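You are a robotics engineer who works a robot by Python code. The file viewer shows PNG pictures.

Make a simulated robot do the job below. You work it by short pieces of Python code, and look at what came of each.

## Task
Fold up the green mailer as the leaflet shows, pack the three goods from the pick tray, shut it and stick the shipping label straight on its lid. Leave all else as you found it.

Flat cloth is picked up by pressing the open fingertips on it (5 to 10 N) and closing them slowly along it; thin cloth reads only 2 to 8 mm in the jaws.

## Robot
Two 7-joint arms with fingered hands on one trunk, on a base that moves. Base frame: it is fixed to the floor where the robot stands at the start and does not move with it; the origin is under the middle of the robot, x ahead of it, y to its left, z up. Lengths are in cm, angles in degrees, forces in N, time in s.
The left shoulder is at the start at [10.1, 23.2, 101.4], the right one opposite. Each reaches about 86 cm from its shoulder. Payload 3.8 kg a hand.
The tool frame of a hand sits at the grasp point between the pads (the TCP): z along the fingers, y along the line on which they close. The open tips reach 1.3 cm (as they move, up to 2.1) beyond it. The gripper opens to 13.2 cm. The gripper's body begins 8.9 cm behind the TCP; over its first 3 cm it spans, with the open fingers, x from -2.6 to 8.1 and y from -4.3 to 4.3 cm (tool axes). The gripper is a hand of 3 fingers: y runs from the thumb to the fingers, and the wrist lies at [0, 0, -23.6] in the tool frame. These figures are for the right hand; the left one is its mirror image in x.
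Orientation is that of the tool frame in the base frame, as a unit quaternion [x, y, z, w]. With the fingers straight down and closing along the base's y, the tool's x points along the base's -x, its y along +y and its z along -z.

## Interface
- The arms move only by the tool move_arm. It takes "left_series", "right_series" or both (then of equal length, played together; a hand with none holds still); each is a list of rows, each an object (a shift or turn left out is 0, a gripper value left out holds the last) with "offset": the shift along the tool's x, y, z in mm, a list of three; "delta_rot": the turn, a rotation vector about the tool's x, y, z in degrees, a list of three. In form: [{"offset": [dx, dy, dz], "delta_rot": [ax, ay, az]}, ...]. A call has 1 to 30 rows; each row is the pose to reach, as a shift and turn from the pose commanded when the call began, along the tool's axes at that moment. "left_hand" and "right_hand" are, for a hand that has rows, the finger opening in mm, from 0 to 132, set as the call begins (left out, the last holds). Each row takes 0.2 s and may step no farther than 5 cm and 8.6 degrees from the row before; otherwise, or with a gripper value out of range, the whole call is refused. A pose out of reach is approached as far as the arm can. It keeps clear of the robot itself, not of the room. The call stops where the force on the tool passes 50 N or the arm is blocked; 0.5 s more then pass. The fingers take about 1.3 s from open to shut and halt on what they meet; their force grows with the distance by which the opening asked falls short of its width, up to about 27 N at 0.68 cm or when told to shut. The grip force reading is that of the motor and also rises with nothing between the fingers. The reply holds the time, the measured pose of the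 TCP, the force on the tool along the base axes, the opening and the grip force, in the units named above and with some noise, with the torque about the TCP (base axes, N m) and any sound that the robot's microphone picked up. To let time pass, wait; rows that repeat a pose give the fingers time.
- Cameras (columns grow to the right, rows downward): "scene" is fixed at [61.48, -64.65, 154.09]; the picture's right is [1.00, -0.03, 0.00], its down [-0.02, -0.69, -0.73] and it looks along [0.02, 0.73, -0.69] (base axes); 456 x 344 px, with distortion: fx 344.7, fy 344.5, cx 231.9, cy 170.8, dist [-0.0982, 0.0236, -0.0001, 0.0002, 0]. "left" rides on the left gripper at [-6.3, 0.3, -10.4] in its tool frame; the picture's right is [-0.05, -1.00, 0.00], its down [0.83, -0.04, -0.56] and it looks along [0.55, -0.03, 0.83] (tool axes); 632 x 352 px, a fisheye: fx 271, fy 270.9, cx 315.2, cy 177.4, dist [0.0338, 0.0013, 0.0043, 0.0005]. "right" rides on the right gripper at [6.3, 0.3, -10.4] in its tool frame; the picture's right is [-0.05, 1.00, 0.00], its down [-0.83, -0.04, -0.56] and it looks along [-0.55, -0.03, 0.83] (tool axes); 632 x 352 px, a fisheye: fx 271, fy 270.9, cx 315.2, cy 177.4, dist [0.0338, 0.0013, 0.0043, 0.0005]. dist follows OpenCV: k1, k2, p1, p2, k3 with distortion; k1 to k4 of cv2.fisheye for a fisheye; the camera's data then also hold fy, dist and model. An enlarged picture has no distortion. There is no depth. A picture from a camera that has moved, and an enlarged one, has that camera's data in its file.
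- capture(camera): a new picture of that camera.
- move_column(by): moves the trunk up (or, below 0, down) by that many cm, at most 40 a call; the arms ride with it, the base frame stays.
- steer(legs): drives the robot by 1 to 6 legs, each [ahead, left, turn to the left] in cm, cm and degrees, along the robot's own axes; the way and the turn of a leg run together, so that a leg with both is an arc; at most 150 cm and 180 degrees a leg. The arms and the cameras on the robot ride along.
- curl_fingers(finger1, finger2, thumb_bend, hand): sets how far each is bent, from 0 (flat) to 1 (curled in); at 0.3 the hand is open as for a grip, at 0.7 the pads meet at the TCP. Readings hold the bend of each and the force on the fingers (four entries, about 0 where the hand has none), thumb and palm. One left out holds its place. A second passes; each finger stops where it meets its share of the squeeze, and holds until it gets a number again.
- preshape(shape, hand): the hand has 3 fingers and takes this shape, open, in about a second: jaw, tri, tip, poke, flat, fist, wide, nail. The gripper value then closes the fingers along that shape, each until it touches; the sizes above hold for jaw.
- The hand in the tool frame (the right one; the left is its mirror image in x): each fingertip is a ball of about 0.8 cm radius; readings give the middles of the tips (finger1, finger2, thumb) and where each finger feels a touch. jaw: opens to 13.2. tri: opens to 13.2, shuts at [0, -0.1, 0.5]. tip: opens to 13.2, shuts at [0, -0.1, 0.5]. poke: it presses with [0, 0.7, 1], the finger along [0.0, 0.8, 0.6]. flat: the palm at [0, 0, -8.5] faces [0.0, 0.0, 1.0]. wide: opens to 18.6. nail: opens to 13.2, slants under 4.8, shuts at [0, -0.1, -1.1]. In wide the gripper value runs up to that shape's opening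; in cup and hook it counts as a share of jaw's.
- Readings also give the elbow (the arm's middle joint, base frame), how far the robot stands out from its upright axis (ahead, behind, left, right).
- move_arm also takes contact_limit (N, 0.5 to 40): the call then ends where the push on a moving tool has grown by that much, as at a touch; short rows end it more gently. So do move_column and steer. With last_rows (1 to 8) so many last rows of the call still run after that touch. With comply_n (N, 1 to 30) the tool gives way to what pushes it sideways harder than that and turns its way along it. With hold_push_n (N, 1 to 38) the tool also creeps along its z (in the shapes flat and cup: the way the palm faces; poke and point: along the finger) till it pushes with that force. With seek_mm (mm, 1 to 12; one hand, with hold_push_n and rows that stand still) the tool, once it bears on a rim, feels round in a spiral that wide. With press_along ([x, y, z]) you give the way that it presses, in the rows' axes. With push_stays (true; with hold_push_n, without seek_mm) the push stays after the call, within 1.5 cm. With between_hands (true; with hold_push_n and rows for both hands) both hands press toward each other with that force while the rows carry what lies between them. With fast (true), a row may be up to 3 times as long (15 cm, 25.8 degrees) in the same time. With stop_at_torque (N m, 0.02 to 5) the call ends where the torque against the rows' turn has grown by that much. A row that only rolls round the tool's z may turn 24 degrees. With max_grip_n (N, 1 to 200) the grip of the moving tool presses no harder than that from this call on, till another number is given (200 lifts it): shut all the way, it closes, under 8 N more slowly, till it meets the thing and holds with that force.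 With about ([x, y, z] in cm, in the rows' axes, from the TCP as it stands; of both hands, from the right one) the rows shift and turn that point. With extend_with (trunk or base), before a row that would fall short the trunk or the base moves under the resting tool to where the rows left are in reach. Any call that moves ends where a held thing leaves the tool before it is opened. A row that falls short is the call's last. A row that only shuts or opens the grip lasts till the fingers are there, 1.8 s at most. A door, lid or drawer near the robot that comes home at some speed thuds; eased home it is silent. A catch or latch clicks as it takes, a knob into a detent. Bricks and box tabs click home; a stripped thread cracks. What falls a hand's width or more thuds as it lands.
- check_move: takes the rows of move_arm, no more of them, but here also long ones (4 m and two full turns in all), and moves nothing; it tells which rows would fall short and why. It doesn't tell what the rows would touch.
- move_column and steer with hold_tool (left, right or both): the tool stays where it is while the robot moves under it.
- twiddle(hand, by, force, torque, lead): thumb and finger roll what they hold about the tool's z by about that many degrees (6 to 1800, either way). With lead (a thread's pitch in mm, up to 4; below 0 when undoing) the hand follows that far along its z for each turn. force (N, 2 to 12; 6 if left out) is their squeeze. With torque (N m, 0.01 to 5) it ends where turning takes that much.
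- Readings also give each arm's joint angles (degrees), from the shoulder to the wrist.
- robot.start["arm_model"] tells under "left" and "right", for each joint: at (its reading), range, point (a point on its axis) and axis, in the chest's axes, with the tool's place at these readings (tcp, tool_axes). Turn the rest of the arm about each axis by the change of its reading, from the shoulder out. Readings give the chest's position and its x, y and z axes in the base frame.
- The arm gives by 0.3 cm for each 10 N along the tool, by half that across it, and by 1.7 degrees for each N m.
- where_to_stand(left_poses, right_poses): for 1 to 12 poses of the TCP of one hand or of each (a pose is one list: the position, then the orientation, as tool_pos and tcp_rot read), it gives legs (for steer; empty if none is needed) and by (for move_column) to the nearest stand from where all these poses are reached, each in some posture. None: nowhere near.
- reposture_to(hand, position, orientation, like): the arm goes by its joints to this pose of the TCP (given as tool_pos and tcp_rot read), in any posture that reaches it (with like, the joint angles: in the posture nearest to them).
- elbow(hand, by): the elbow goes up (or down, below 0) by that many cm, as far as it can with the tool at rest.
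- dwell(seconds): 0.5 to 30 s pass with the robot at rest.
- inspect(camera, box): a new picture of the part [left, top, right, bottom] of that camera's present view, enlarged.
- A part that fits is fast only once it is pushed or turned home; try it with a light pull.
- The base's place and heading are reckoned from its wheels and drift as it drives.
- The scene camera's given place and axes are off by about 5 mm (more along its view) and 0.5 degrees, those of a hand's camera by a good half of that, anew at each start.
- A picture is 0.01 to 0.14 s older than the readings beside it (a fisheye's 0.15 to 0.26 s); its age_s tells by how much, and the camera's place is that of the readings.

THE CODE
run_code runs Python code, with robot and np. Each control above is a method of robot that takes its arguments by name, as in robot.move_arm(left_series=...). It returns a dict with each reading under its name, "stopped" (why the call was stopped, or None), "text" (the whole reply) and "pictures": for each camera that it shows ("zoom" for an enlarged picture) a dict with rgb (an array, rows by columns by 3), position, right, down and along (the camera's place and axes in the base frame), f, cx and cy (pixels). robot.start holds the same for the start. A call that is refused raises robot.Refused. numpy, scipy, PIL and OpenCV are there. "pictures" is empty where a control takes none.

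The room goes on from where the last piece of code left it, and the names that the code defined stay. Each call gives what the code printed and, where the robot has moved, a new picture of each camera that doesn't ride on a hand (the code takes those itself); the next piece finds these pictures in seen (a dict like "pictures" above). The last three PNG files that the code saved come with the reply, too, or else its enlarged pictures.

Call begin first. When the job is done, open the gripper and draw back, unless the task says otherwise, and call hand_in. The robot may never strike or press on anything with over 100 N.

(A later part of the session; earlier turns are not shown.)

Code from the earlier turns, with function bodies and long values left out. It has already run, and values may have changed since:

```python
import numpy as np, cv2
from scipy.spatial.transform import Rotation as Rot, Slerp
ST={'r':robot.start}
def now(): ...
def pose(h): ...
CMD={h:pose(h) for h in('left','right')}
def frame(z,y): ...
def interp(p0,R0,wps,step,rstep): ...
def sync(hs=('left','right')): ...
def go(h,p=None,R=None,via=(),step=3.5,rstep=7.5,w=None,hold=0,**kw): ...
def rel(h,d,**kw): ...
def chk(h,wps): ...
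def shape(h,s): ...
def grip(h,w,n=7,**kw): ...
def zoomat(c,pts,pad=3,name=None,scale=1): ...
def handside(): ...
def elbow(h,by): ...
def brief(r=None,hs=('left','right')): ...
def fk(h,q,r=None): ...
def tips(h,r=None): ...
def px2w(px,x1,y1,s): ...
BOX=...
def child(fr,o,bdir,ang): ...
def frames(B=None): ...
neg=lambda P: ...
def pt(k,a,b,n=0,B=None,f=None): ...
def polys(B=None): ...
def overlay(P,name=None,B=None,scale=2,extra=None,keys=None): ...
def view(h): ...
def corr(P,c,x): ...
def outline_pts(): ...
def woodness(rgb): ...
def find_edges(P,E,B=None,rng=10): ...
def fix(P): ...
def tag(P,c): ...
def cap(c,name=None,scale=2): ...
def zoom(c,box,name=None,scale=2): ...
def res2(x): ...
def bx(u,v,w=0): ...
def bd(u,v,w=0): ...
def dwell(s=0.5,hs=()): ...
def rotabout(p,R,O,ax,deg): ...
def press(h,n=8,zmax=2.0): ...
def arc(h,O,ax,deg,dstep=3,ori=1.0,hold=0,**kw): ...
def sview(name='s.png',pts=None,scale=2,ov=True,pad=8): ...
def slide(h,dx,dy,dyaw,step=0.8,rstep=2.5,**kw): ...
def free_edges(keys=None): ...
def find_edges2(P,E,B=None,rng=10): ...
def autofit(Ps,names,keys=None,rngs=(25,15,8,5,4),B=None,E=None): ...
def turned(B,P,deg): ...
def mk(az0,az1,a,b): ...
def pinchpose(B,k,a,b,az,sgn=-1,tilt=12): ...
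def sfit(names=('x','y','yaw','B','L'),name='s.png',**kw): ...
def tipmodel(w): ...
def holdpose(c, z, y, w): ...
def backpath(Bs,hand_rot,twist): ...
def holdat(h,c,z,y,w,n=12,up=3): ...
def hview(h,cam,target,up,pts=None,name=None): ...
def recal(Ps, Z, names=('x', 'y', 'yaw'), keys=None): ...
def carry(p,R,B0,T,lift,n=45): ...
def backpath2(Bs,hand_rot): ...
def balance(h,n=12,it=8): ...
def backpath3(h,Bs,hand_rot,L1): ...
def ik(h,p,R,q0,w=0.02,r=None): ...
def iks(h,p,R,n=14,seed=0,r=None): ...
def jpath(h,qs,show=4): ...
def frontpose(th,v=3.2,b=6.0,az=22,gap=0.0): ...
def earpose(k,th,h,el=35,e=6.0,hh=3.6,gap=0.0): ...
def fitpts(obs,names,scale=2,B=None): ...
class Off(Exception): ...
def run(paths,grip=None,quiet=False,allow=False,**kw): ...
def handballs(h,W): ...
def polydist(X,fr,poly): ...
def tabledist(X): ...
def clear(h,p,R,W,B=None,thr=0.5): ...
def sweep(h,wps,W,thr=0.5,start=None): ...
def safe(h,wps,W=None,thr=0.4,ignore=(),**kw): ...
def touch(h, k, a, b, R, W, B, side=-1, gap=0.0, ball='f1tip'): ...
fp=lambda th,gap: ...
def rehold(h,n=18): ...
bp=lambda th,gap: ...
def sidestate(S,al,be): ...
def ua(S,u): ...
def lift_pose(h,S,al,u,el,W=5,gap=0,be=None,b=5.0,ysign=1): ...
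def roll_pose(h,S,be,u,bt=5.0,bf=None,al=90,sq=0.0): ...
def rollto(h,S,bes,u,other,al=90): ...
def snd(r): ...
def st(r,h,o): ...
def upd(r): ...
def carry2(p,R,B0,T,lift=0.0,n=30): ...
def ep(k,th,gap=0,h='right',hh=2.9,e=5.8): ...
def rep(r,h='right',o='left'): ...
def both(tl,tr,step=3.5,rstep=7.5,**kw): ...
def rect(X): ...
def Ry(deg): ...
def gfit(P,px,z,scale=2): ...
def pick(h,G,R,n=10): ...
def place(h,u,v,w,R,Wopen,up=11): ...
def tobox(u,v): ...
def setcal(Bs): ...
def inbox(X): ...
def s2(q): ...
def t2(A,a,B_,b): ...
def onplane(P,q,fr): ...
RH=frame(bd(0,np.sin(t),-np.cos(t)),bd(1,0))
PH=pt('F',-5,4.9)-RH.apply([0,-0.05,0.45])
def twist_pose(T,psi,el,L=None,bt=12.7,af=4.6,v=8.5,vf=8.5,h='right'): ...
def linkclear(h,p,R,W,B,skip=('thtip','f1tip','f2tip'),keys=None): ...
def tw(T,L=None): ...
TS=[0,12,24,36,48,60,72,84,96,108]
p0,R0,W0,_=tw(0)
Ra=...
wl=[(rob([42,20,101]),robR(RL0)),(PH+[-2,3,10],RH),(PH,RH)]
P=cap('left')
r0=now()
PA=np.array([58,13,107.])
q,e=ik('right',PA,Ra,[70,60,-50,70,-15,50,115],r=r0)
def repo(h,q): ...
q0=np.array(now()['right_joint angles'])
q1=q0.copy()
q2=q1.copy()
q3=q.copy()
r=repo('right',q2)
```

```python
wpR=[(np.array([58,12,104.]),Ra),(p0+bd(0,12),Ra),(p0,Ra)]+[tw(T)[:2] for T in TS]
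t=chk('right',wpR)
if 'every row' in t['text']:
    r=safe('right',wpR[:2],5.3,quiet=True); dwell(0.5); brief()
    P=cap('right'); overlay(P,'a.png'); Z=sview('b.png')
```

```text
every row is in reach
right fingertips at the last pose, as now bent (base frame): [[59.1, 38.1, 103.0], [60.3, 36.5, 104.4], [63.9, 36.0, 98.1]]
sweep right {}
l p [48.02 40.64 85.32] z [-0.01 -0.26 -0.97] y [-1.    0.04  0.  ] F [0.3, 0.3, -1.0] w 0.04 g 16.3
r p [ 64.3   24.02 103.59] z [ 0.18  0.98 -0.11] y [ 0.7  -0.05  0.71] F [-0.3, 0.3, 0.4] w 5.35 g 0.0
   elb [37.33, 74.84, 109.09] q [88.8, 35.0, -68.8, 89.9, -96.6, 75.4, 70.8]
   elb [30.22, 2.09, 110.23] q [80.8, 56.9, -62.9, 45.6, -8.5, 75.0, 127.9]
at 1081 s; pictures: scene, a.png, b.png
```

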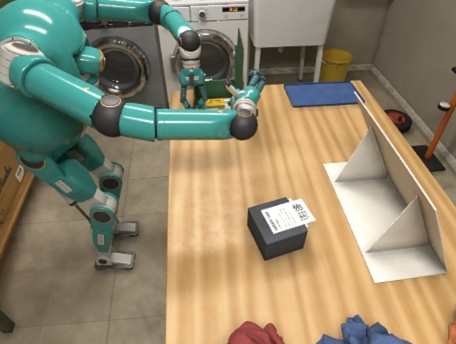

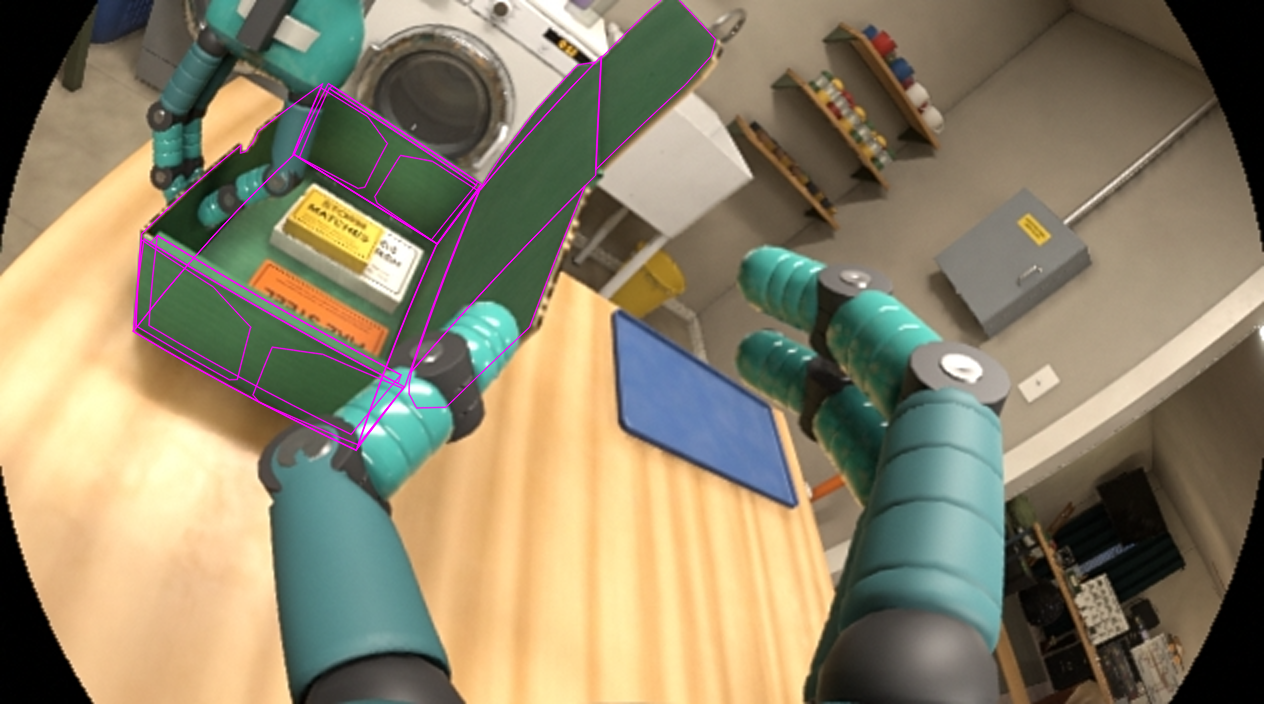

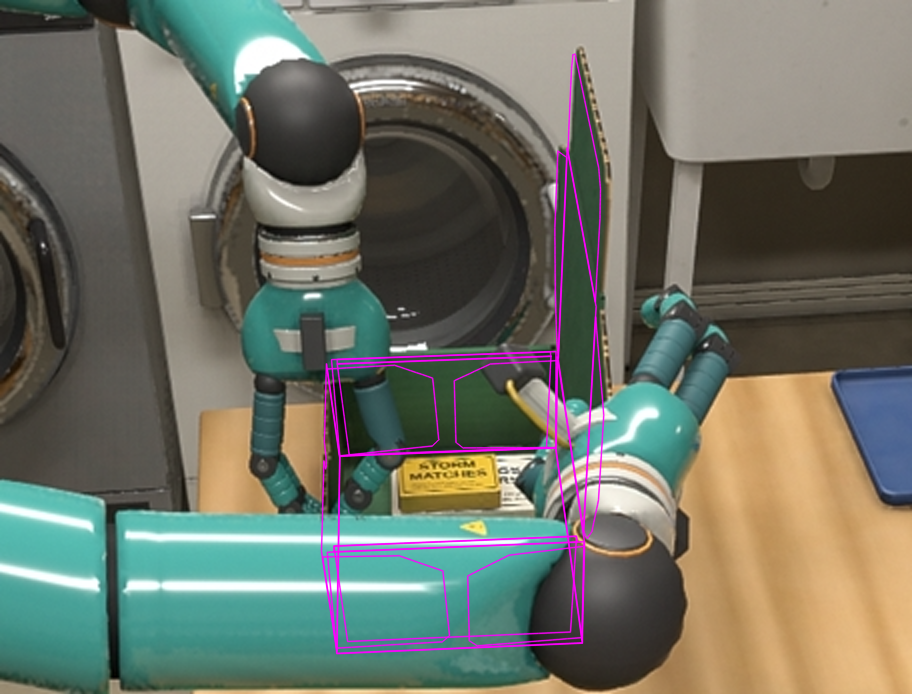

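```python
r=rel('left',[0,0,-0.25],step=0.1,hold=2,quiet=True); rep(r,'left','right')
r=go('right',p0,Ra,step=1.5,quiet=True); rep(r)
ST['Wright']=5.3
def twistto(Ts,L=None):
    for T in Ts:
        p,R,W,B=tw(T,L); g=None
        if abs(W-ST['Wright'])>0.34: g={'right':W*10}; ST['Wright']=W
        ps=interp(*CMD['right'],[(p,R)],0.4,3.0); r=run({'right':ps+[ps[-1]]},grip=g,quiet=True,allow=True)
        print(T,round(W,2),end=' '); rep(r); BOX['T']=T
        if r['stopped']: break
twistto([0,12,24,36])
P=cap('right'); overlay(P,'a.png'); Z=sview('b.png')
```

```text
0.04 [8.4, 6.7, 0.0, 0.0, 15.0, 0.1] [-0.6, 1.7, 2.6] other [0.4, 0.4, 0.1] None []
5.35 [0.0, 0.1, 0.0, 0.0, 0.1, 0.0] [-0.4, 0.4, 0.3] other [0.2, -0.1, 2.4] None []
0 5.29 5.34 [0.2, 0.1, 0.0, 0.0, 0.1, 0.1] [-0.1, -0.4, -0.8] other [-0.7, 0.0, 2.8] None []
12 5.21 5.44 [1.7, 0.0, 0.0, 0.1, 2.8, 0.0] [-1.2, 1.1, 0.0] other [0.6, -0.2, 3.0] None []
24 5.06 5.38 [3.7, 0.1, 0.0, 0.0, 5.4, 0.0] [-2.9, 0.2, -0.5] other [2.3, -0.3, 2.1] None []
36 4.86 3.48 [5.5, 0.0, 0.0, 0.0, 6.9, 0.1] [-1.9, -0.4, 5.0] other [2.6, -1.2, 2.9] None []
at 1089 s; pictures: scene, a.png, b.png
```

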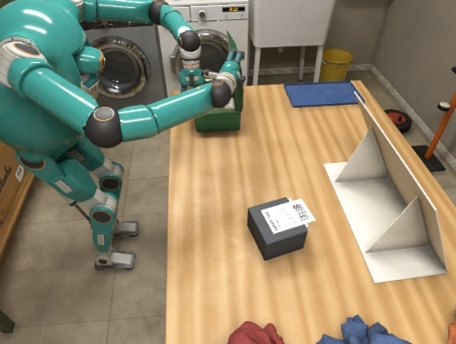

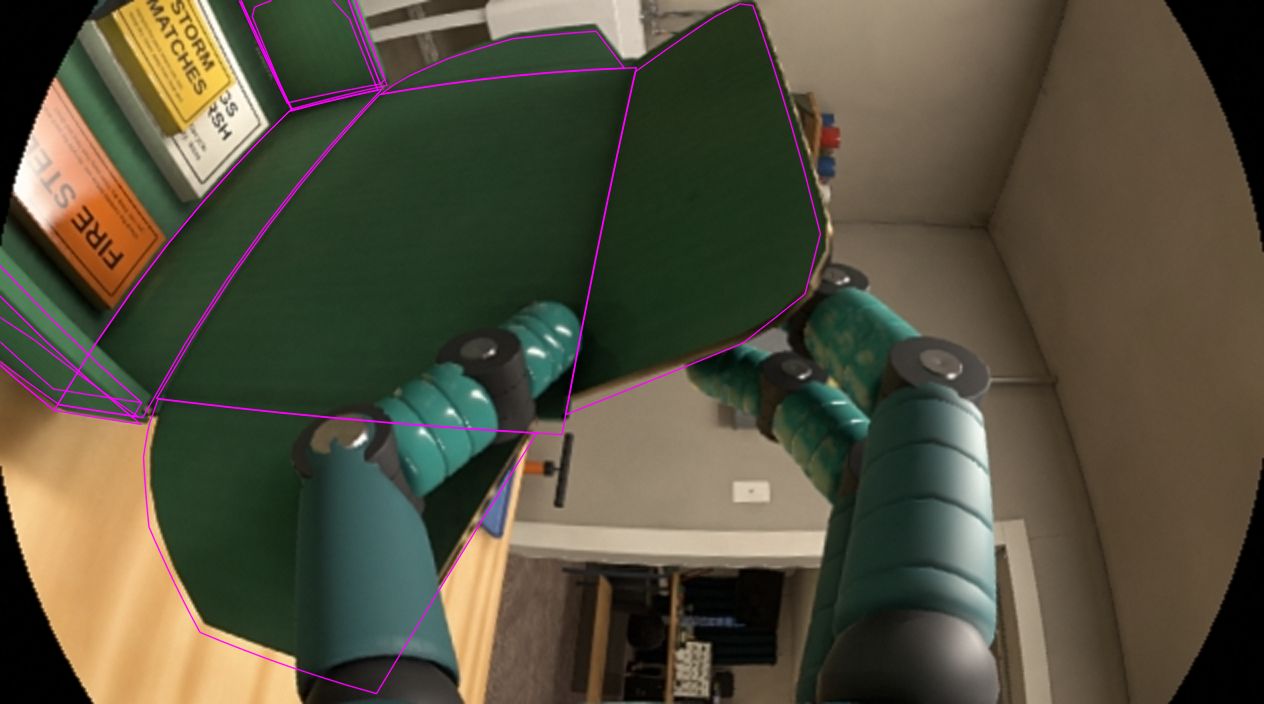

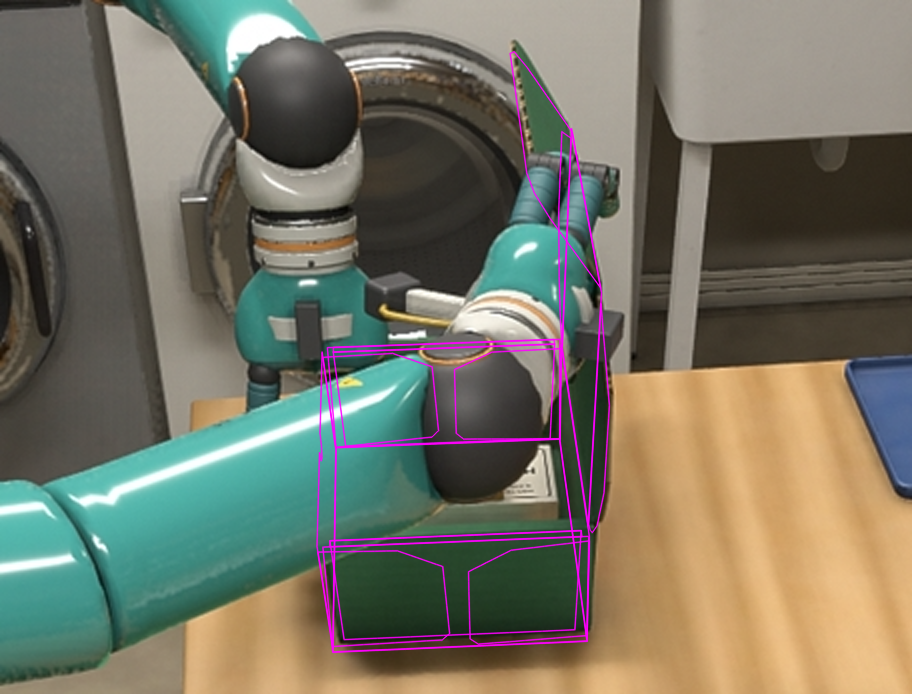

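```python
def tiploc(h,keys=('L','T')):
    f=frames()
    for n,X in zip(('f1','f2','th'),tips(h)):
        print(n,{k:np.array([(X-f[k][0])@f[k][i] for i in(1,2,3)]).round(2).tolist() for k in keys})
r=now(); print(r['right_fingertips'],r['right_touch'],r['right_grip_force'],r['right_bend']); tiploc('right')
```

```text
[[1.2, 2.89, 0.48], [-1.2, 2.32, 0.37], [0.1, -2.12, 0.16]] [[1.56, 2.41, 0.3], None, [-0.54, -2.19, 1.21]] 1.6 [0.58, 0.61, 0.61]
f1 {'L': [7.67, 19.21, 2.17], 'T': [7.67, 4.74, -0.77]}
f2 {'L': [8.58, 18.67, -0.07], 'T': [8.58, 3.0, -2.26]}
th {'L': [8.85, 14.27, 1.35], 'T': [8.85, 0.27, 1.47]}
at 1089 s; pictures: none, as the robot has not moved
```

```python
def pose2(A,Bt,Aw,Bw,z0):
    # tool points A,Bt onto world points Aw,Bw (same distance); tool z as near z0 as can be
    R,_=Rot.align_vectors([Bw-Aw,z0],[Bt-A,[0,0,1]],weights=[1000,1]); return (Aw+Bw)/2-R.apply((A+Bt)/2),R
FT=np.array(now()['right_fingertips'])
def tw2(T,L=None):
    B={**BOX,'T':T,'L':BOX['L'] if L is None else L}; f=frames(B); D=np.linalg.norm(FT[0]-FT[2])
    bt=np.interp(T,[36,60,85,110],[14.0,13.6,13.1,12.6]); th=pt('L',8.8,bt,1.0,f=f)
    aa=np.linspace(2,7,101); F_=np.array([pt('T',7.6,a,-0.9,f=f) for a in aa]); i=np.argmin(abs(np.linalg.norm(F_-th,axis=1)-D))
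    ps,e=np.radians(np.interp(T,[30,60,85,110],[18,26,36,44])),np.radians(np.interp(T,[0,60,110],[-5,-8,-20]))
    z0=bd(-np.sin(ps)*np.cos(e),-np.cos(ps)*np.cos(e),-np.sin(e))
    p,R=pose2(FT[2],FT[0],th,F_[i],z0); return p,R,aa[i],B
TS2=[42,50,58,66,74,82,90,98,106]
for T in TS2:
    p,R,a,B=tw2(T); print(T,p.round(1),R.apply([0,0,1]).round(2),R.apply([0,1,0]).round(2),round(a,2),linkclear('right',p,R,3.4,B,keys=('L','T','DL')))
print(CMD['right'][0]); chk('right',[tw2(T)[:2] for T in TS2])
```

```text
42 [ 63.4  36.1 103.8] [ 0.45  0.89 -0.07] [-0.04  0.09  1.  ] 4.35 (-0.04, 'T', 'f10')
50 [ 63.1  36.1 103.7] [ 0.48  0.88 -0.  ] [-0.16  0.09  0.98] 4.4 (-0.05, 'T', 'f10')
58 [ 62.9  36.1 103.5] [0.5  0.86 0.06] [-0.28  0.09  0.96] 4.5 (-0.06, 'T', 'f10')
66 [ 62.6  36.1 103.2] [0.52 0.84 0.14] [-0.39  0.09  0.92] 4.6 (-0.13, 'L', 'th0')
74 [ 62.4  36.1 103. ] [0.53 0.82 0.22] [-0.5   0.09  0.86] 4.7 (-0.26, 'L', 'th0')
82 [ 62.1  36.1 102.6] [0.51 0.81 0.3 ] [-0.61  0.09  0.79] 4.9 (-0.39, 'L', 'th0')
90 [ 61.9  36.1 102.3] [0.47 0.8  0.38] [-0.71  0.09  0.7 ] 5.15 (-0.68, 'DL', 'th2')
98 [ 61.7  36.1 101.9] [0.42 0.8  0.43] [-0.8   0.09  0.6 ] 5.4 (-1.18, 'DL', 'th2')
106 [ 61.5  36.1 101.5] [0.34 0.81 0.47] [-0.88  0.1   0.47] 5.75 (-1.13, 'DL', 'th2')
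[ 63.53  36.27 103.86]
every row is in reach
right fingertips at the last pose, as now bent (base frame): [[58.6, 37.4, 102.0], [59.9, 35.9, 103.5], [63.3, 36.0, 100.5]]
at 1089 s; pictures: scene
```

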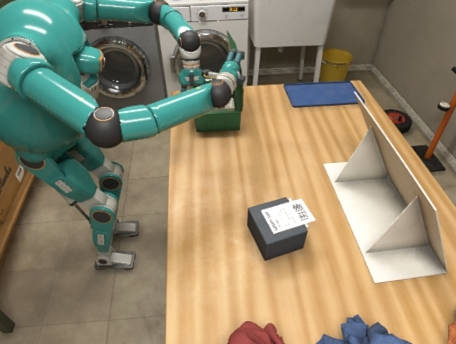

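```python
def tw2(T,L=None,af=4.55):
    B={**BOX,'T':T,'L':BOX['L'] if L is None else L}; f=frames(B); D=np.linalg.norm(FT[0]-FT[2])
    F_=pt('T',np.interp(T,[36,70,106],[7.6,7.3,7.0]),af,-0.9,f=f); bb=np.linspace(9,14.4,109); TH=np.array([pt('L',8.8,b,np.interp(T,[36,85,106],[1.05,1.05,1.5]),f=f) for b in bb]); i=np.argmin(abs(np.linalg.norm(TH-F_,axis=1)-D))
    ps,e=np.radians(np.interp(T,[30,60,85,110],[18,26,36,42])),np.radians(np.interp(T,[0,60,110],[-5,-8,-15]))
    z0=bd(-np.sin(ps)*np.cos(e),-np.cos(ps)*np.cos(e),-np.sin(e))
    p,R=pose2(FT[2],FT[0],TH[i],F_,z0); return p,R,bb[i],B
for T in TS2:
    p,R,a,B=tw2(T); print(T,p.round(1),R.apply([0,0,1]).round(2),R.apply([0,1,0]).round(2),round(a,2),linkclear('right',p,R,3.2,B,keys=('L','DL')),linkclear('right',p,R,3.4,B,keys=('T',)))
t=chk('right',[tw2(T)[:2] for T in TS2])
def twist2(Ts):
    for T in Ts:
        p,R,a,B=tw2(T); ps=interp(*CMD['right'],[(p,R)],0.4,3.0); r=run({'right':ps+[ps[-1]]},quiet=True,allow=True)
        print(T,end=' '); rep(r); BOX['T']=T
        if r['stopped']: break
twist2([42,50,58,66,74])
tiploc('right')
P=cap('right'); overlay(P,'a.png'); Z=sview('b.png')
```

```text
42 [ 63.3  36.2 104. ] [ 0.45  0.89 -0.07] [-0.05  0.1   0.99] 14.1 (0.24, 'L', 'th0') (-0.05, 'T', 'f10')
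50 [ 63.1  36.2 103.8] [ 0.49  0.87 -0.02] [-0.17  0.12  0.98] 13.95 (0.15, 'L', 'th0') (-0.05, 'T', 'f10')
58 [ 62.8  36.2 103.6] [0.52 0.85 0.03] [-0.28  0.13  0.95] 13.75 (0.06, 'L', 'th0') (-0.04, 'T', 'f10')
66 [ 62.6  36.2 103.3] [0.54 0.83 0.09] [-0.38  0.14  0.92] 13.5 (-0.01, 'L', 'th0') (-0.04, 'T', 'f10')
74 [ 62.4  36.3 102.9] [0.56 0.81 0.15] [-0.46  0.15  0.88] 13.2 (-0.07, 'L', 'th0') (-0.03, 'T', 'f10')
82 [ 62.2  36.3 102.5] [0.58 0.79 0.21] [-0.52  0.16  0.84] 12.85 (-0.13, 'L', 'th0') (0.01, 'T', 'f10')
90 [ 62.1  36.3 101.9] [0.6  0.77 0.24] [-0.55  0.17  0.82] 12.35 (-0.03, 'L', 'th0') (0.09, 'T', 'f10')
98 [ 61.9  36.3 101.2] [0.63 0.74 0.25] [-0.54  0.18  0.82] 11.65 (0.19, 'L', 'th0') (0.21, 'T', 'f10')
106 [ 61.7  36.4 100.5] [0.67 0.7  0.24] [-0.5   0.19  0.84] 10.85 (0.45, 'L', 'th0') (0.33, 'T', 'f10')
every row is in reach
right fingertips at the last pose, as now bent (base frame): [[59.8, 38.0, 102.3], [61.3, 36.2, 102.9], [62.8, 36.0, 98.6]]
42 3.66 [5.2, 0.0, 0.0, 0.0, 7.8, 0.0] [-2.0, 2.2, 3.2] other [2.1, -1.0, 2.7] None []
50 3.67 [5.1, 0.0, 0.1, 0.0, 6.9, 0.1] [-1.2, 0.2, 2.9] other [1.7, 0.1, 2.3] None []
58 3.67 [4.8, 0.0, 0.0, 0.0, 6.2, 0.0] [-2.5, 0.8, 3.7] other [2.6, -1.8, 1.2] None []
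66 3.67 [4.6, 0.0, 0.1, 0.0, 5.6, 0.0] [-1.4, 1.5, 3.9] other [3.2, -0.4, 2.2] None []
74 3.67 [4.3, 0.0, 0.0, 0.0, 4.5, 0.1] [-2.2, 0.6, 4.8] other [1.5, -1.4, 2.0] None []
f1 {'L': [7.45, 17.34, 4.57], 'T': [7.45, 5.06, -1.06]}
f2 {'L': [8.71, 18.19, 2.68], 'T': [8.71, 3.48, -2.41]}
th {'L': [8.96, 13.3, 1.15], 'T': [8.96, 0.66, 1.88]}
at 1094 s; pictures: scene, a.png, b.png
```

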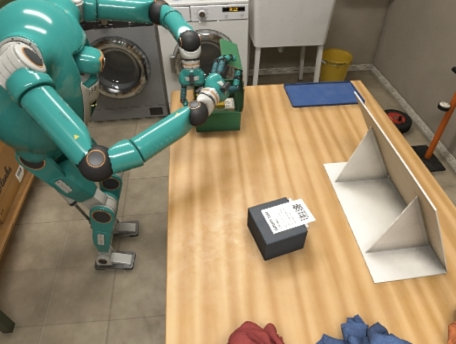

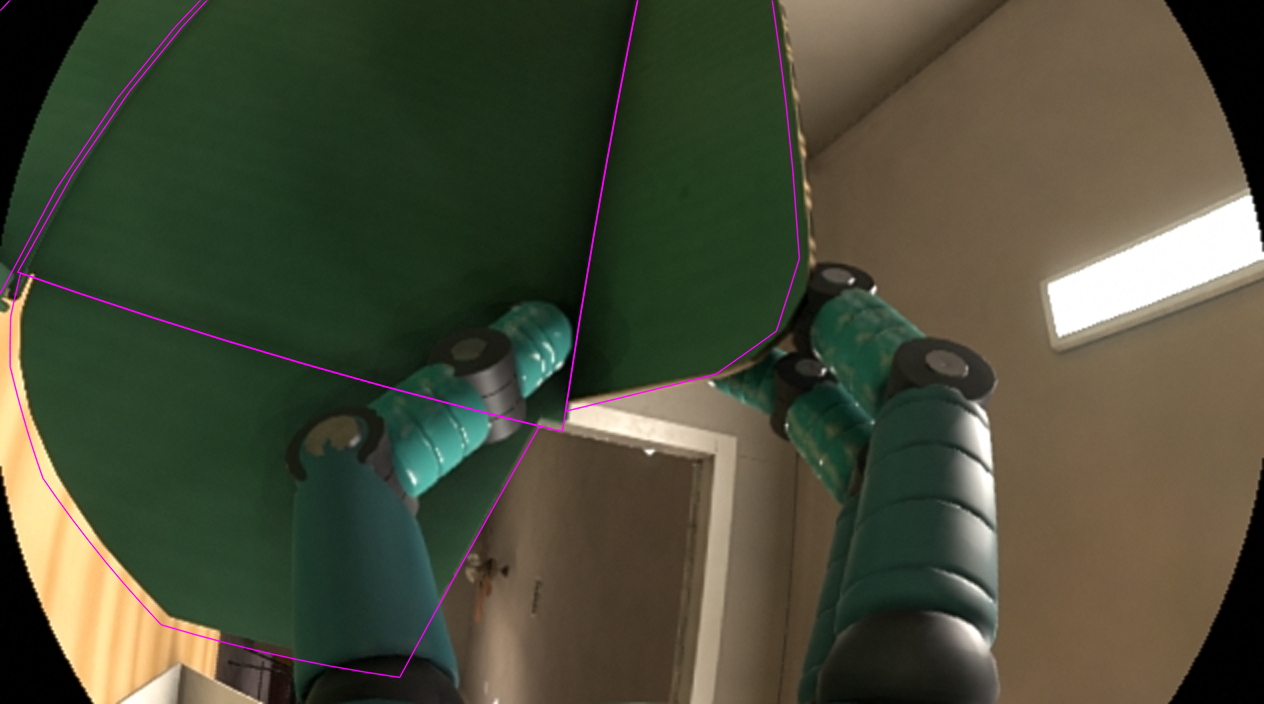

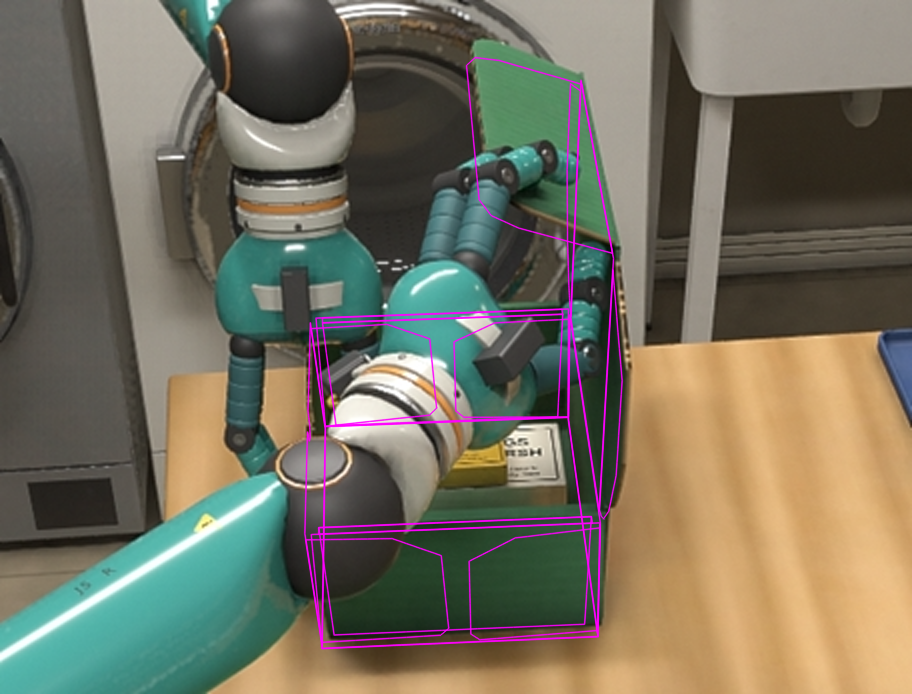

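```python
twist2([82,90,98,104])
tiploc('right')
P=cap('right'); overlay(P,'a.png'); Z=sview('b.png')
```

```text
82 3.72 [4.2, 0.0, 0.0, 0.1, 3.5, 0.0] [-0.9, -2.0, 5.3] other [2.0, 0.4, 2.7] None []
90 3.75 [4.1, 0.0, 0.0, 0.0, 2.9, 0.0] [-1.6, -1.3, 4.8] other [3.4, 0.2, 2.9] None []
98 3.85 [3.9, 0.0, 0.1, 0.0, 2.0, 0.1] [-2.9, -1.2, 3.6] other [2.4, 0.7, 1.6] None []
104 3.89 [3.8, 0.0, 0.0, 0.0, 1.2, 0.0] [-1.2, -1.8, 4.3] other [3.1, -0.4, 1.8] None []
f1 {'L': [7.11, 15.02, 4.96], 'T': [7.11, 4.79, -1.3]}
f2 {'L': [8.82, 15.8, 3.34], 'T': [8.82, 3.03, -1.66]}
th {'L': [9.09, 10.98, 1.37], 'T': [9.09, 2.28, 3.49]}
at 1097 s; pictures: scene, a.png, b.png
```

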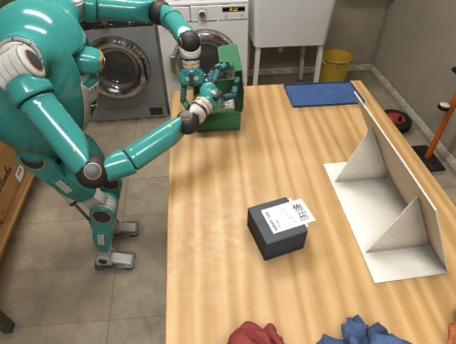

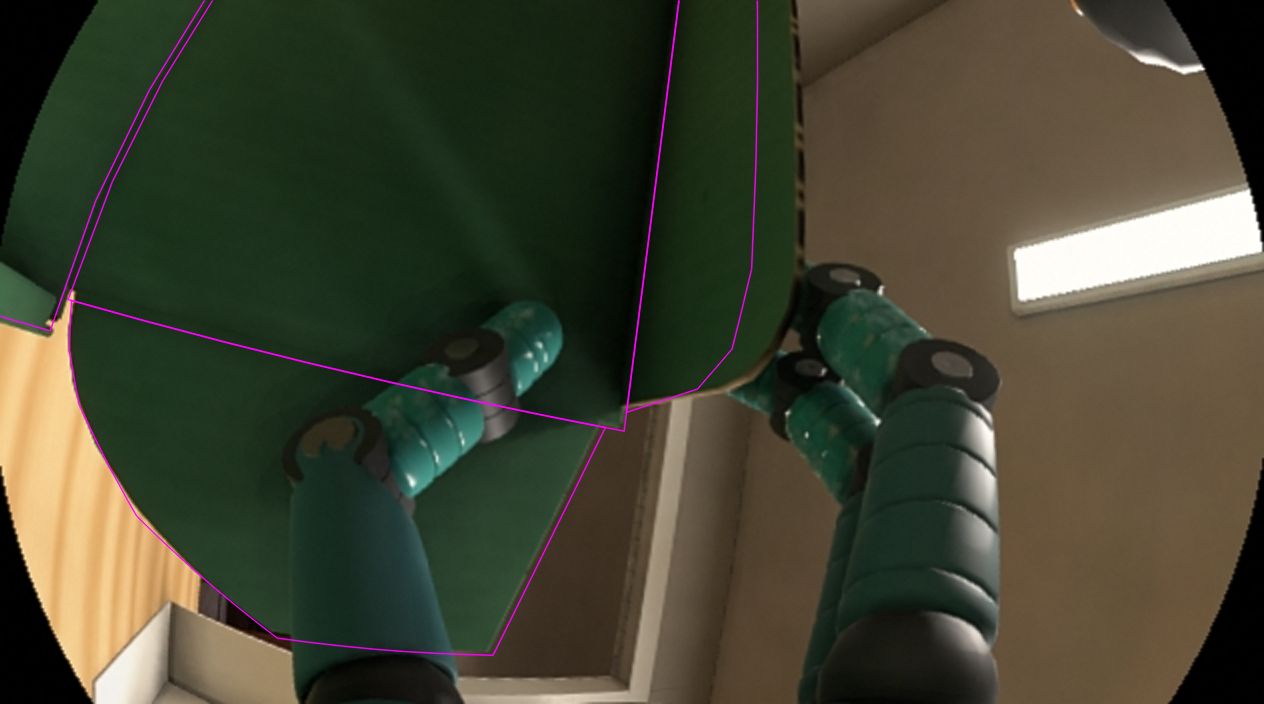

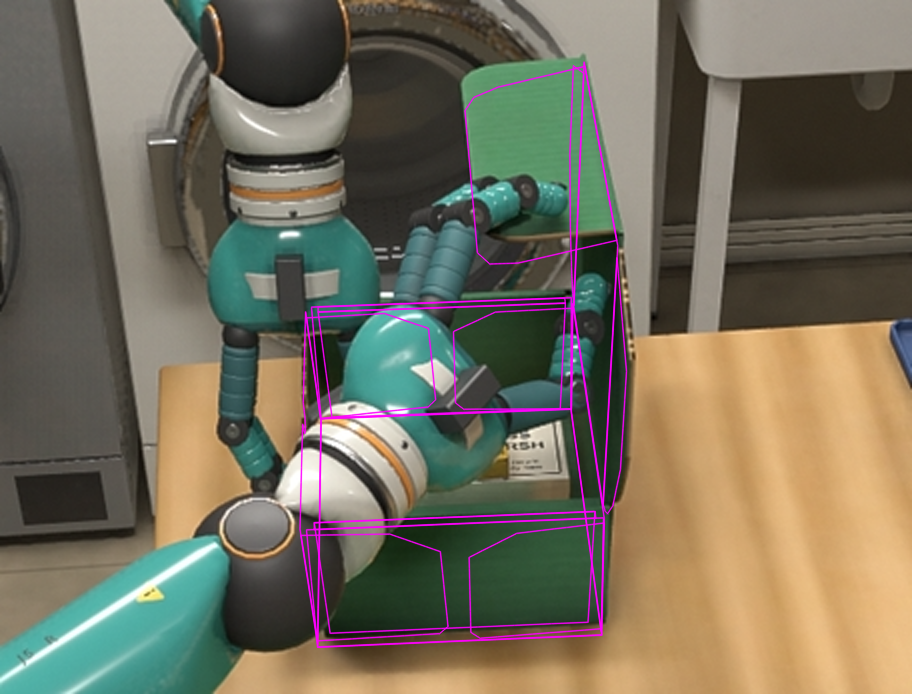

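```python
Ps=cap('right'); 
twist2([90,78,66,56,46])
p,R=CMD['right']
r=go('right',p+bd(0.3,0),R,quiet=True)
r=go('right',p+bd(2.5,11),R,step=1.5,quiet=True); rep(r); dwell(1.0)
BOX['T']=62
P=zoomat('right',np.vstack([polys()[k] for k in('L','T','DL','DR','F')]),pad=8); overlay(P,'a.png'); Z=sview('b.png')
```

```text
90 3.84 [2.1, 0.0, 0.0, 0.0, 2.0, 0.0] [-1.0, -1.1, 1.6] other [2.0, 0.6, 1.3] None []
78 3.84 [1.5, 0.0, 0.1, 0.0, 1.1, 0.0] [-0.1, 0.4, 0.4] other [1.0, -0.7, 1.7] None []
66 3.84 [0.9, 0.0, 0.1, 0.0, 0.2, 0.1] [0.7, 0.4, -0.1] other [1.7, 0.6, 2.7] None []
  NOTE> stopped in row 4 (right hand): the held thing left the tool; the commanded pose is now the measured one
56 4.96 [0.1, 0.0, 0.1, 0.0, 0.4, 0.1] [-1.2, 0.1, 0.3] other [0.6, 1.3, 0.4] stopped in row 4 (right hand): the held thing left the tool; the commanded pose is now the measured one []
4.99 [0.0, 0.0, 0.1, 0.0, 0.0, 0.1] [-0.9, -0.3, 0.1] other [-0.3, -0.1, -0.2] None []
at 1105 s; pictures: scene, a.png, b.png
```

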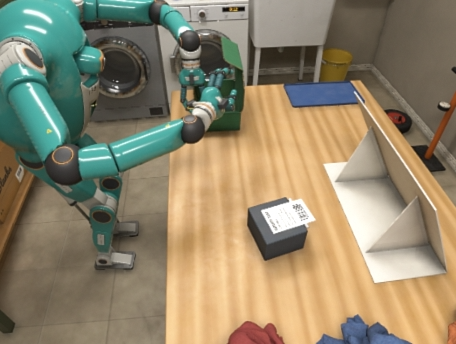

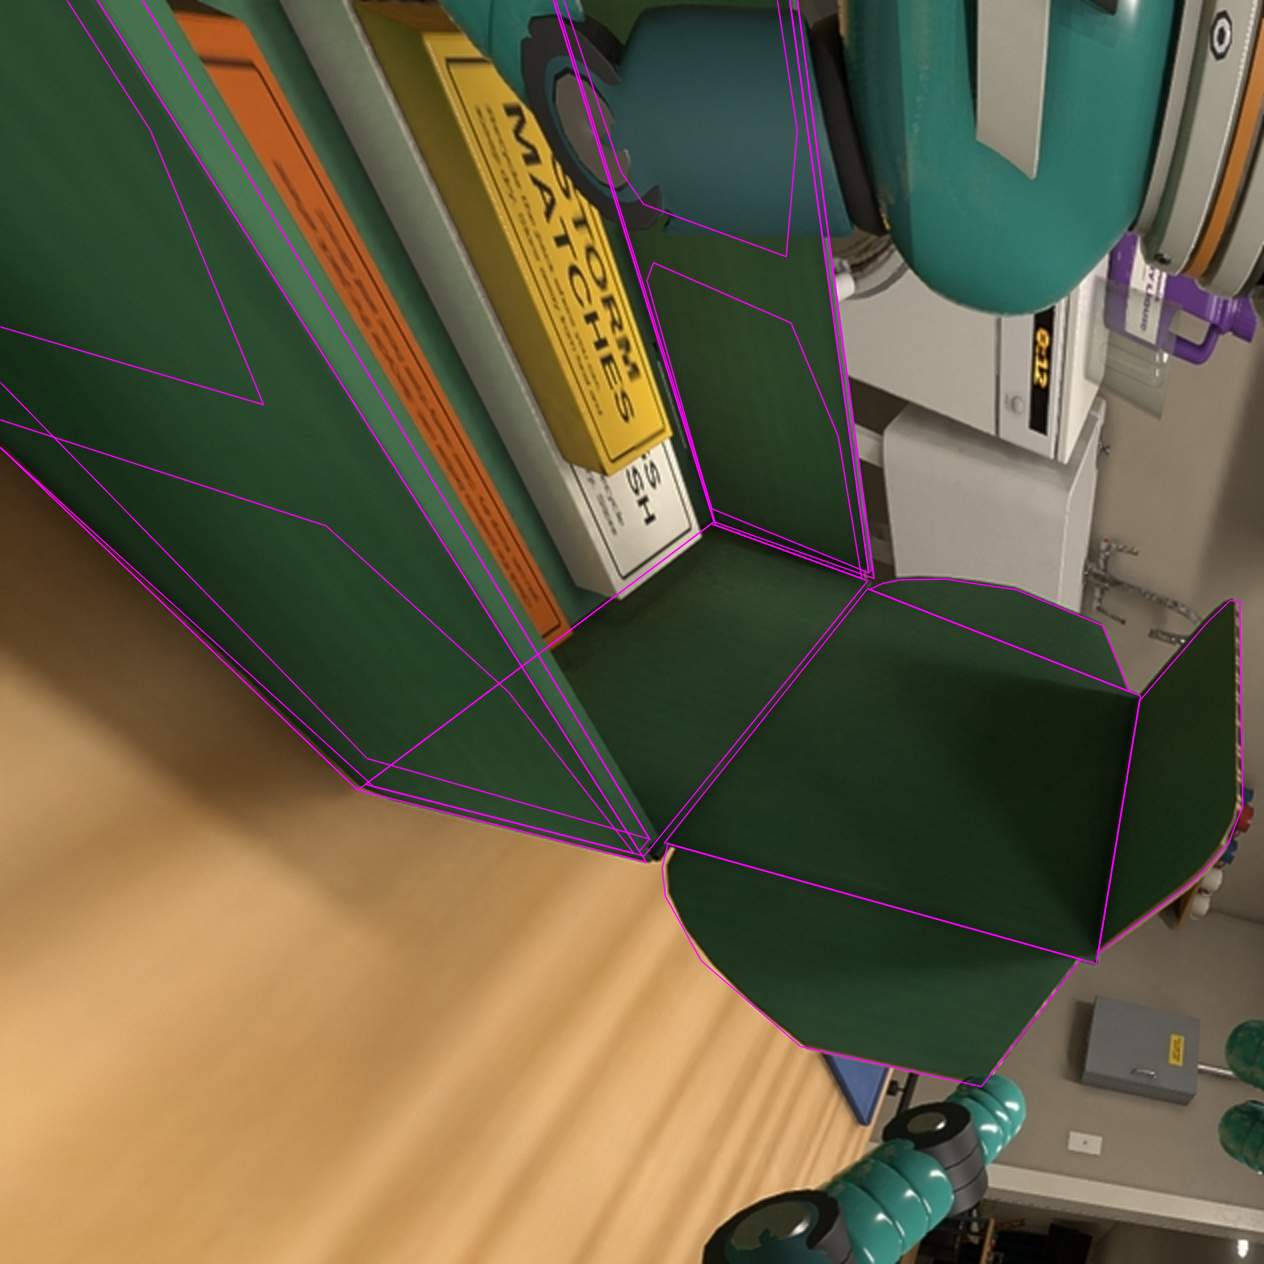

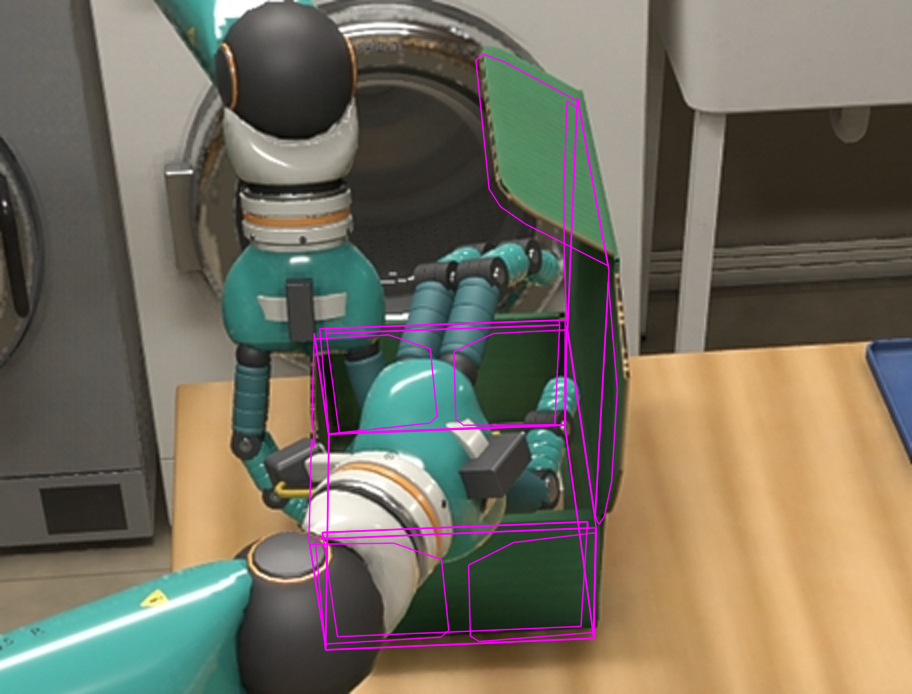

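```python
def dust_pose(h,S,D,psi,el,W=3.0,b=7.2,d=5.4,L=None,gap=0.0):
    sv=1 if S=='L' else -1; B={**BOX,'D'+S:D,'L':BOX['L'] if L is None else L}; f=frames(B)
    ps,e=np.radians(psi),np.radians(el)
    z=bd(-np.sin(ps)*np.cos(e),-sv*np.cos(ps)*np.cos(e),-np.sin(e)); y=bd(np.cos(ps),-sv*np.sin(ps)); R=frame(z,y)
    H,nm=handballs(h,W); th=H[nm.index('thtip'),:3]
    return pt('D'+S,-sv*b,d,-0.96-gap,f=f)-R.apply(th),R,B
def dp(h,S,D,**kw): return dust_pose(h,S,D,np.interp(D,[0,60,120],[5,18,30]),28,**kw)
for D in (0,20,40,60,80,100,120):
    p,R,B=dp('right','L',D); pl_,Rl_=pose('left'); HL,_=handballs('left',0); HR,nm=handballs('right',3)
    dd=np.linalg.norm((R.apply(HR[:,:3])+p)[:,None]-(Rl_.apply(HL[:,:3])+pl_)[None],axis=2)-HR[:,3,None]-HL[None,:,3]
    print(D,p.round(1),R.apply([0,0,1]).round(2),linkclear('right',p,R,3,B,skip=('thtip',)),'to left hand',dd.min().round(1))
p,R,_=dp('right','L',0,gap=0.6)
wp=[(p+bd(0,7,3),R),(p+bd(0,3.5),R),(p,R)]
sweep('right',wp,3,0.5)
t=chk('right',wp+[dp('right','L',D)[:2] for D in range(0,121,15)])
```

```text
0 [62.5 28.9 95.1] [ 0.11  0.88 -0.47] (0.57, 'DL', 'th0') to left hand 13.0
20 [60.6 29.2 95.2] [ 0.18  0.87 -0.47] (0.86, 'DL', 'th0') to left hand 11.6
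40 [58.8 30.1 95.3] [ 0.24  0.85 -0.47] (1.08, 'DL', 'th0') to left hand 9.8
60 [57.5 31.5 95.3] [ 0.31  0.83 -0.47] (1.22, 'DL', 'th0') to left hand 7.7
80 [56.6 33.4 95.3] [ 0.36  0.81 -0.47] (1.26, 'DL', 'th0') to left hand 5.5
100 [56.4 35.4 95.4] [ 0.42  0.78 -0.47] (1.2, 'DL', 'th0') to left hand 3.3
120 [56.9 37.4 95.3] [ 0.47  0.75 -0.47] (1.04, 'DL', 'th0') to left hand 1.8
sweep right {}
every row is in reach
right fingertips at the last pose, as now bent (base frame): [[54.1, 39.1, 94.1], [54.8, 40.0, 96.3], [60.0, 35.9, 95.2]]
at 1105 s; pictures: scene
```

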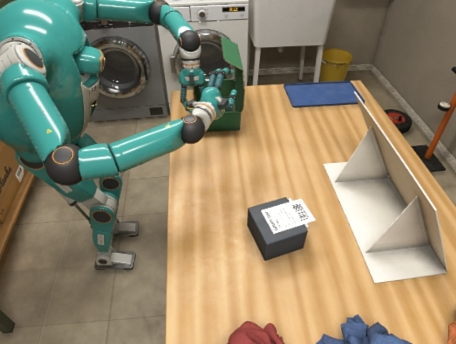

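```python
r=rel('left',[0,0,-0.3],step=0.1,hold=2,quiet=True); rep(r,'left','right')
r=go('right',*wp[-1],via=wp[:-1],w=30,step=2,quiet=True); rep(r)
def dustto(h,S,Ds,**kw):
    o='left' if h=='right' else 'right'
    for D in Ds:
        p,R,B=dp(h,S,D,**kw); ps=interp(*CMD[h],[(p,R)],0.5,3.0); r=run({h:ps+[ps[-1]]},quiet=True,allow=True)
        print(D,end=' '); rep(r,h,o); BOX['D'+S]=D
        if r['stopped']: break
dustto('right','L',[0,15,30,45,60])
P=cap('right'); overlay(P,'a.png'); Z=sview('b.png')
```

```text
0.04 [7.7, 7.6, 0.1, 0.1, 15.5, 0.0] [0.2, 1.3, 5.5] other [0.1, -0.5, -0.4] None []
2.92 [0.1, 0.1, 0.1, 0.1, 0.0, 0.0] [0.4, 0.1, -0.3] other [-0.5, 1.3, 5.4] None []
0 2.96 [0.0, 0.0, 0.0, 0.0, 0.5, 0.1] [0.1, 0.0, -0.3] other [0.4, 0.5, 4.3] None []
15 3.06 [0.0, 0.0, 0.0, 0.0, 1.0, 0.1] [1.4, 0.3, -0.4] other [-0.5, 0.1, 6.7] None []
30 2.89 [0.0, 0.0, 0.0, 0.0, 1.9, 0.0] [2.1, -1.6, -0.7] other [-2.0, 1.5, 5.5] None []
45 2.94 [0.0, 0.0, 0.1, 0.0, 2.5, 0.1] [2.0, -3.1, -0.2] other [-3.4, 1.3, 6.0] None []
60 2.96 [0.0, 0.0, 0.0, 0.0, 3.3, 0.1] [2.9, -2.7, 0.4] other [-2.4, 1.3, 6.2] None []
at 1115 s; pictures: scene, a.png, b.png
```

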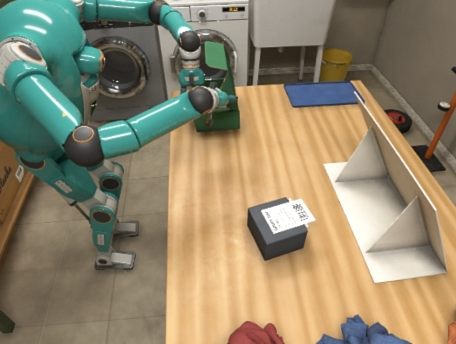

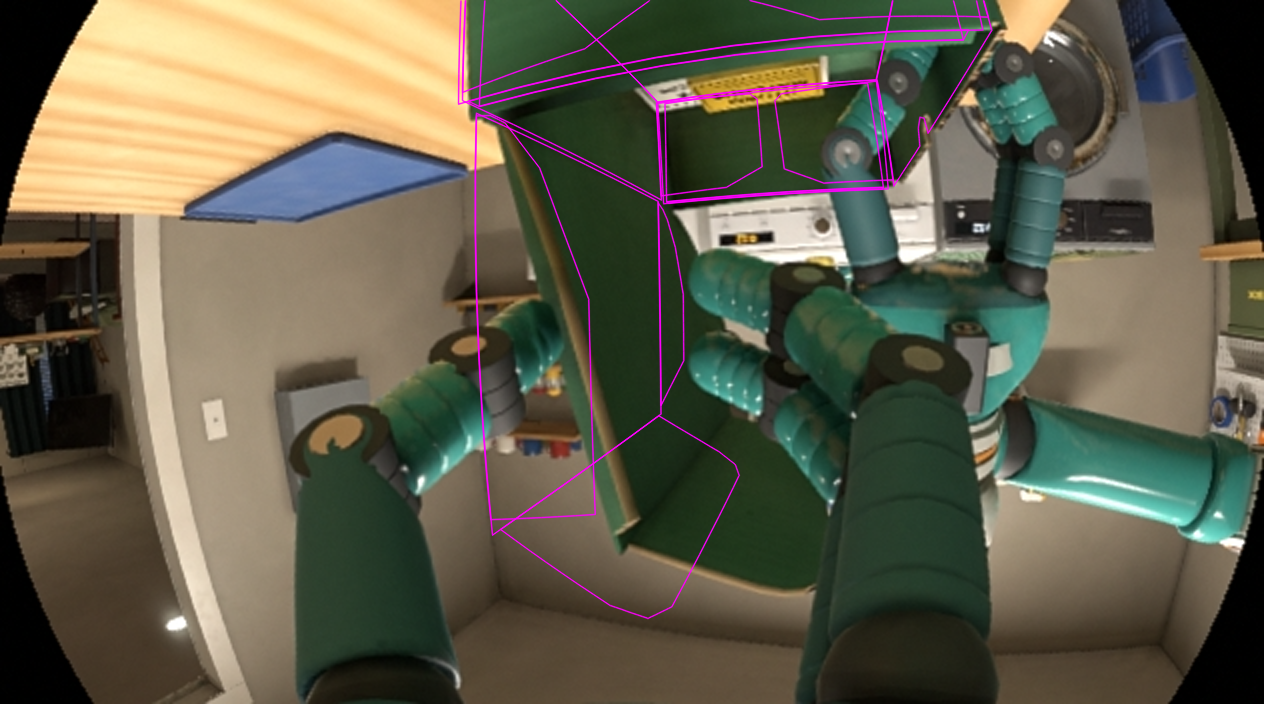

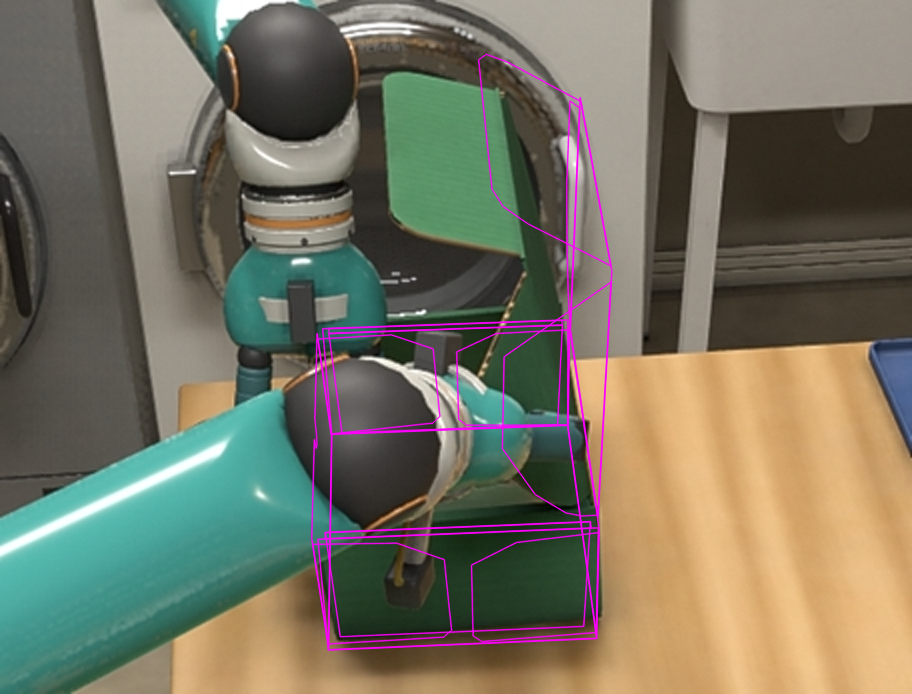

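```python
BOX.update(L=15,DL=38)
fitpts([(P,[('L',10.5,14.92,620,551),('DL',-11.9,6.5,632,522),('DL',-14.3,0,622,540)]),(Z,[('L',10.5,14.92,524,255),('L',-10.5,14.92,503,92)])],['L','DL'])
tiploc('right',('DL',)); overlay(P,'a.png'); overlay(Z,'b.png')
```

```text
{'L': 16.19, 'DL': 36.42} res [0.65 0.81 0.97 1.51 1.03]
f1 {'DL': [-8.47, 5.94, 3.44]}
f2 {'DL': [-10.43, 4.45, 3.37]}
th {'DL': [-8.26, 3.99, -0.98]}
at 1115 s; pictures: a.png, b.png
```

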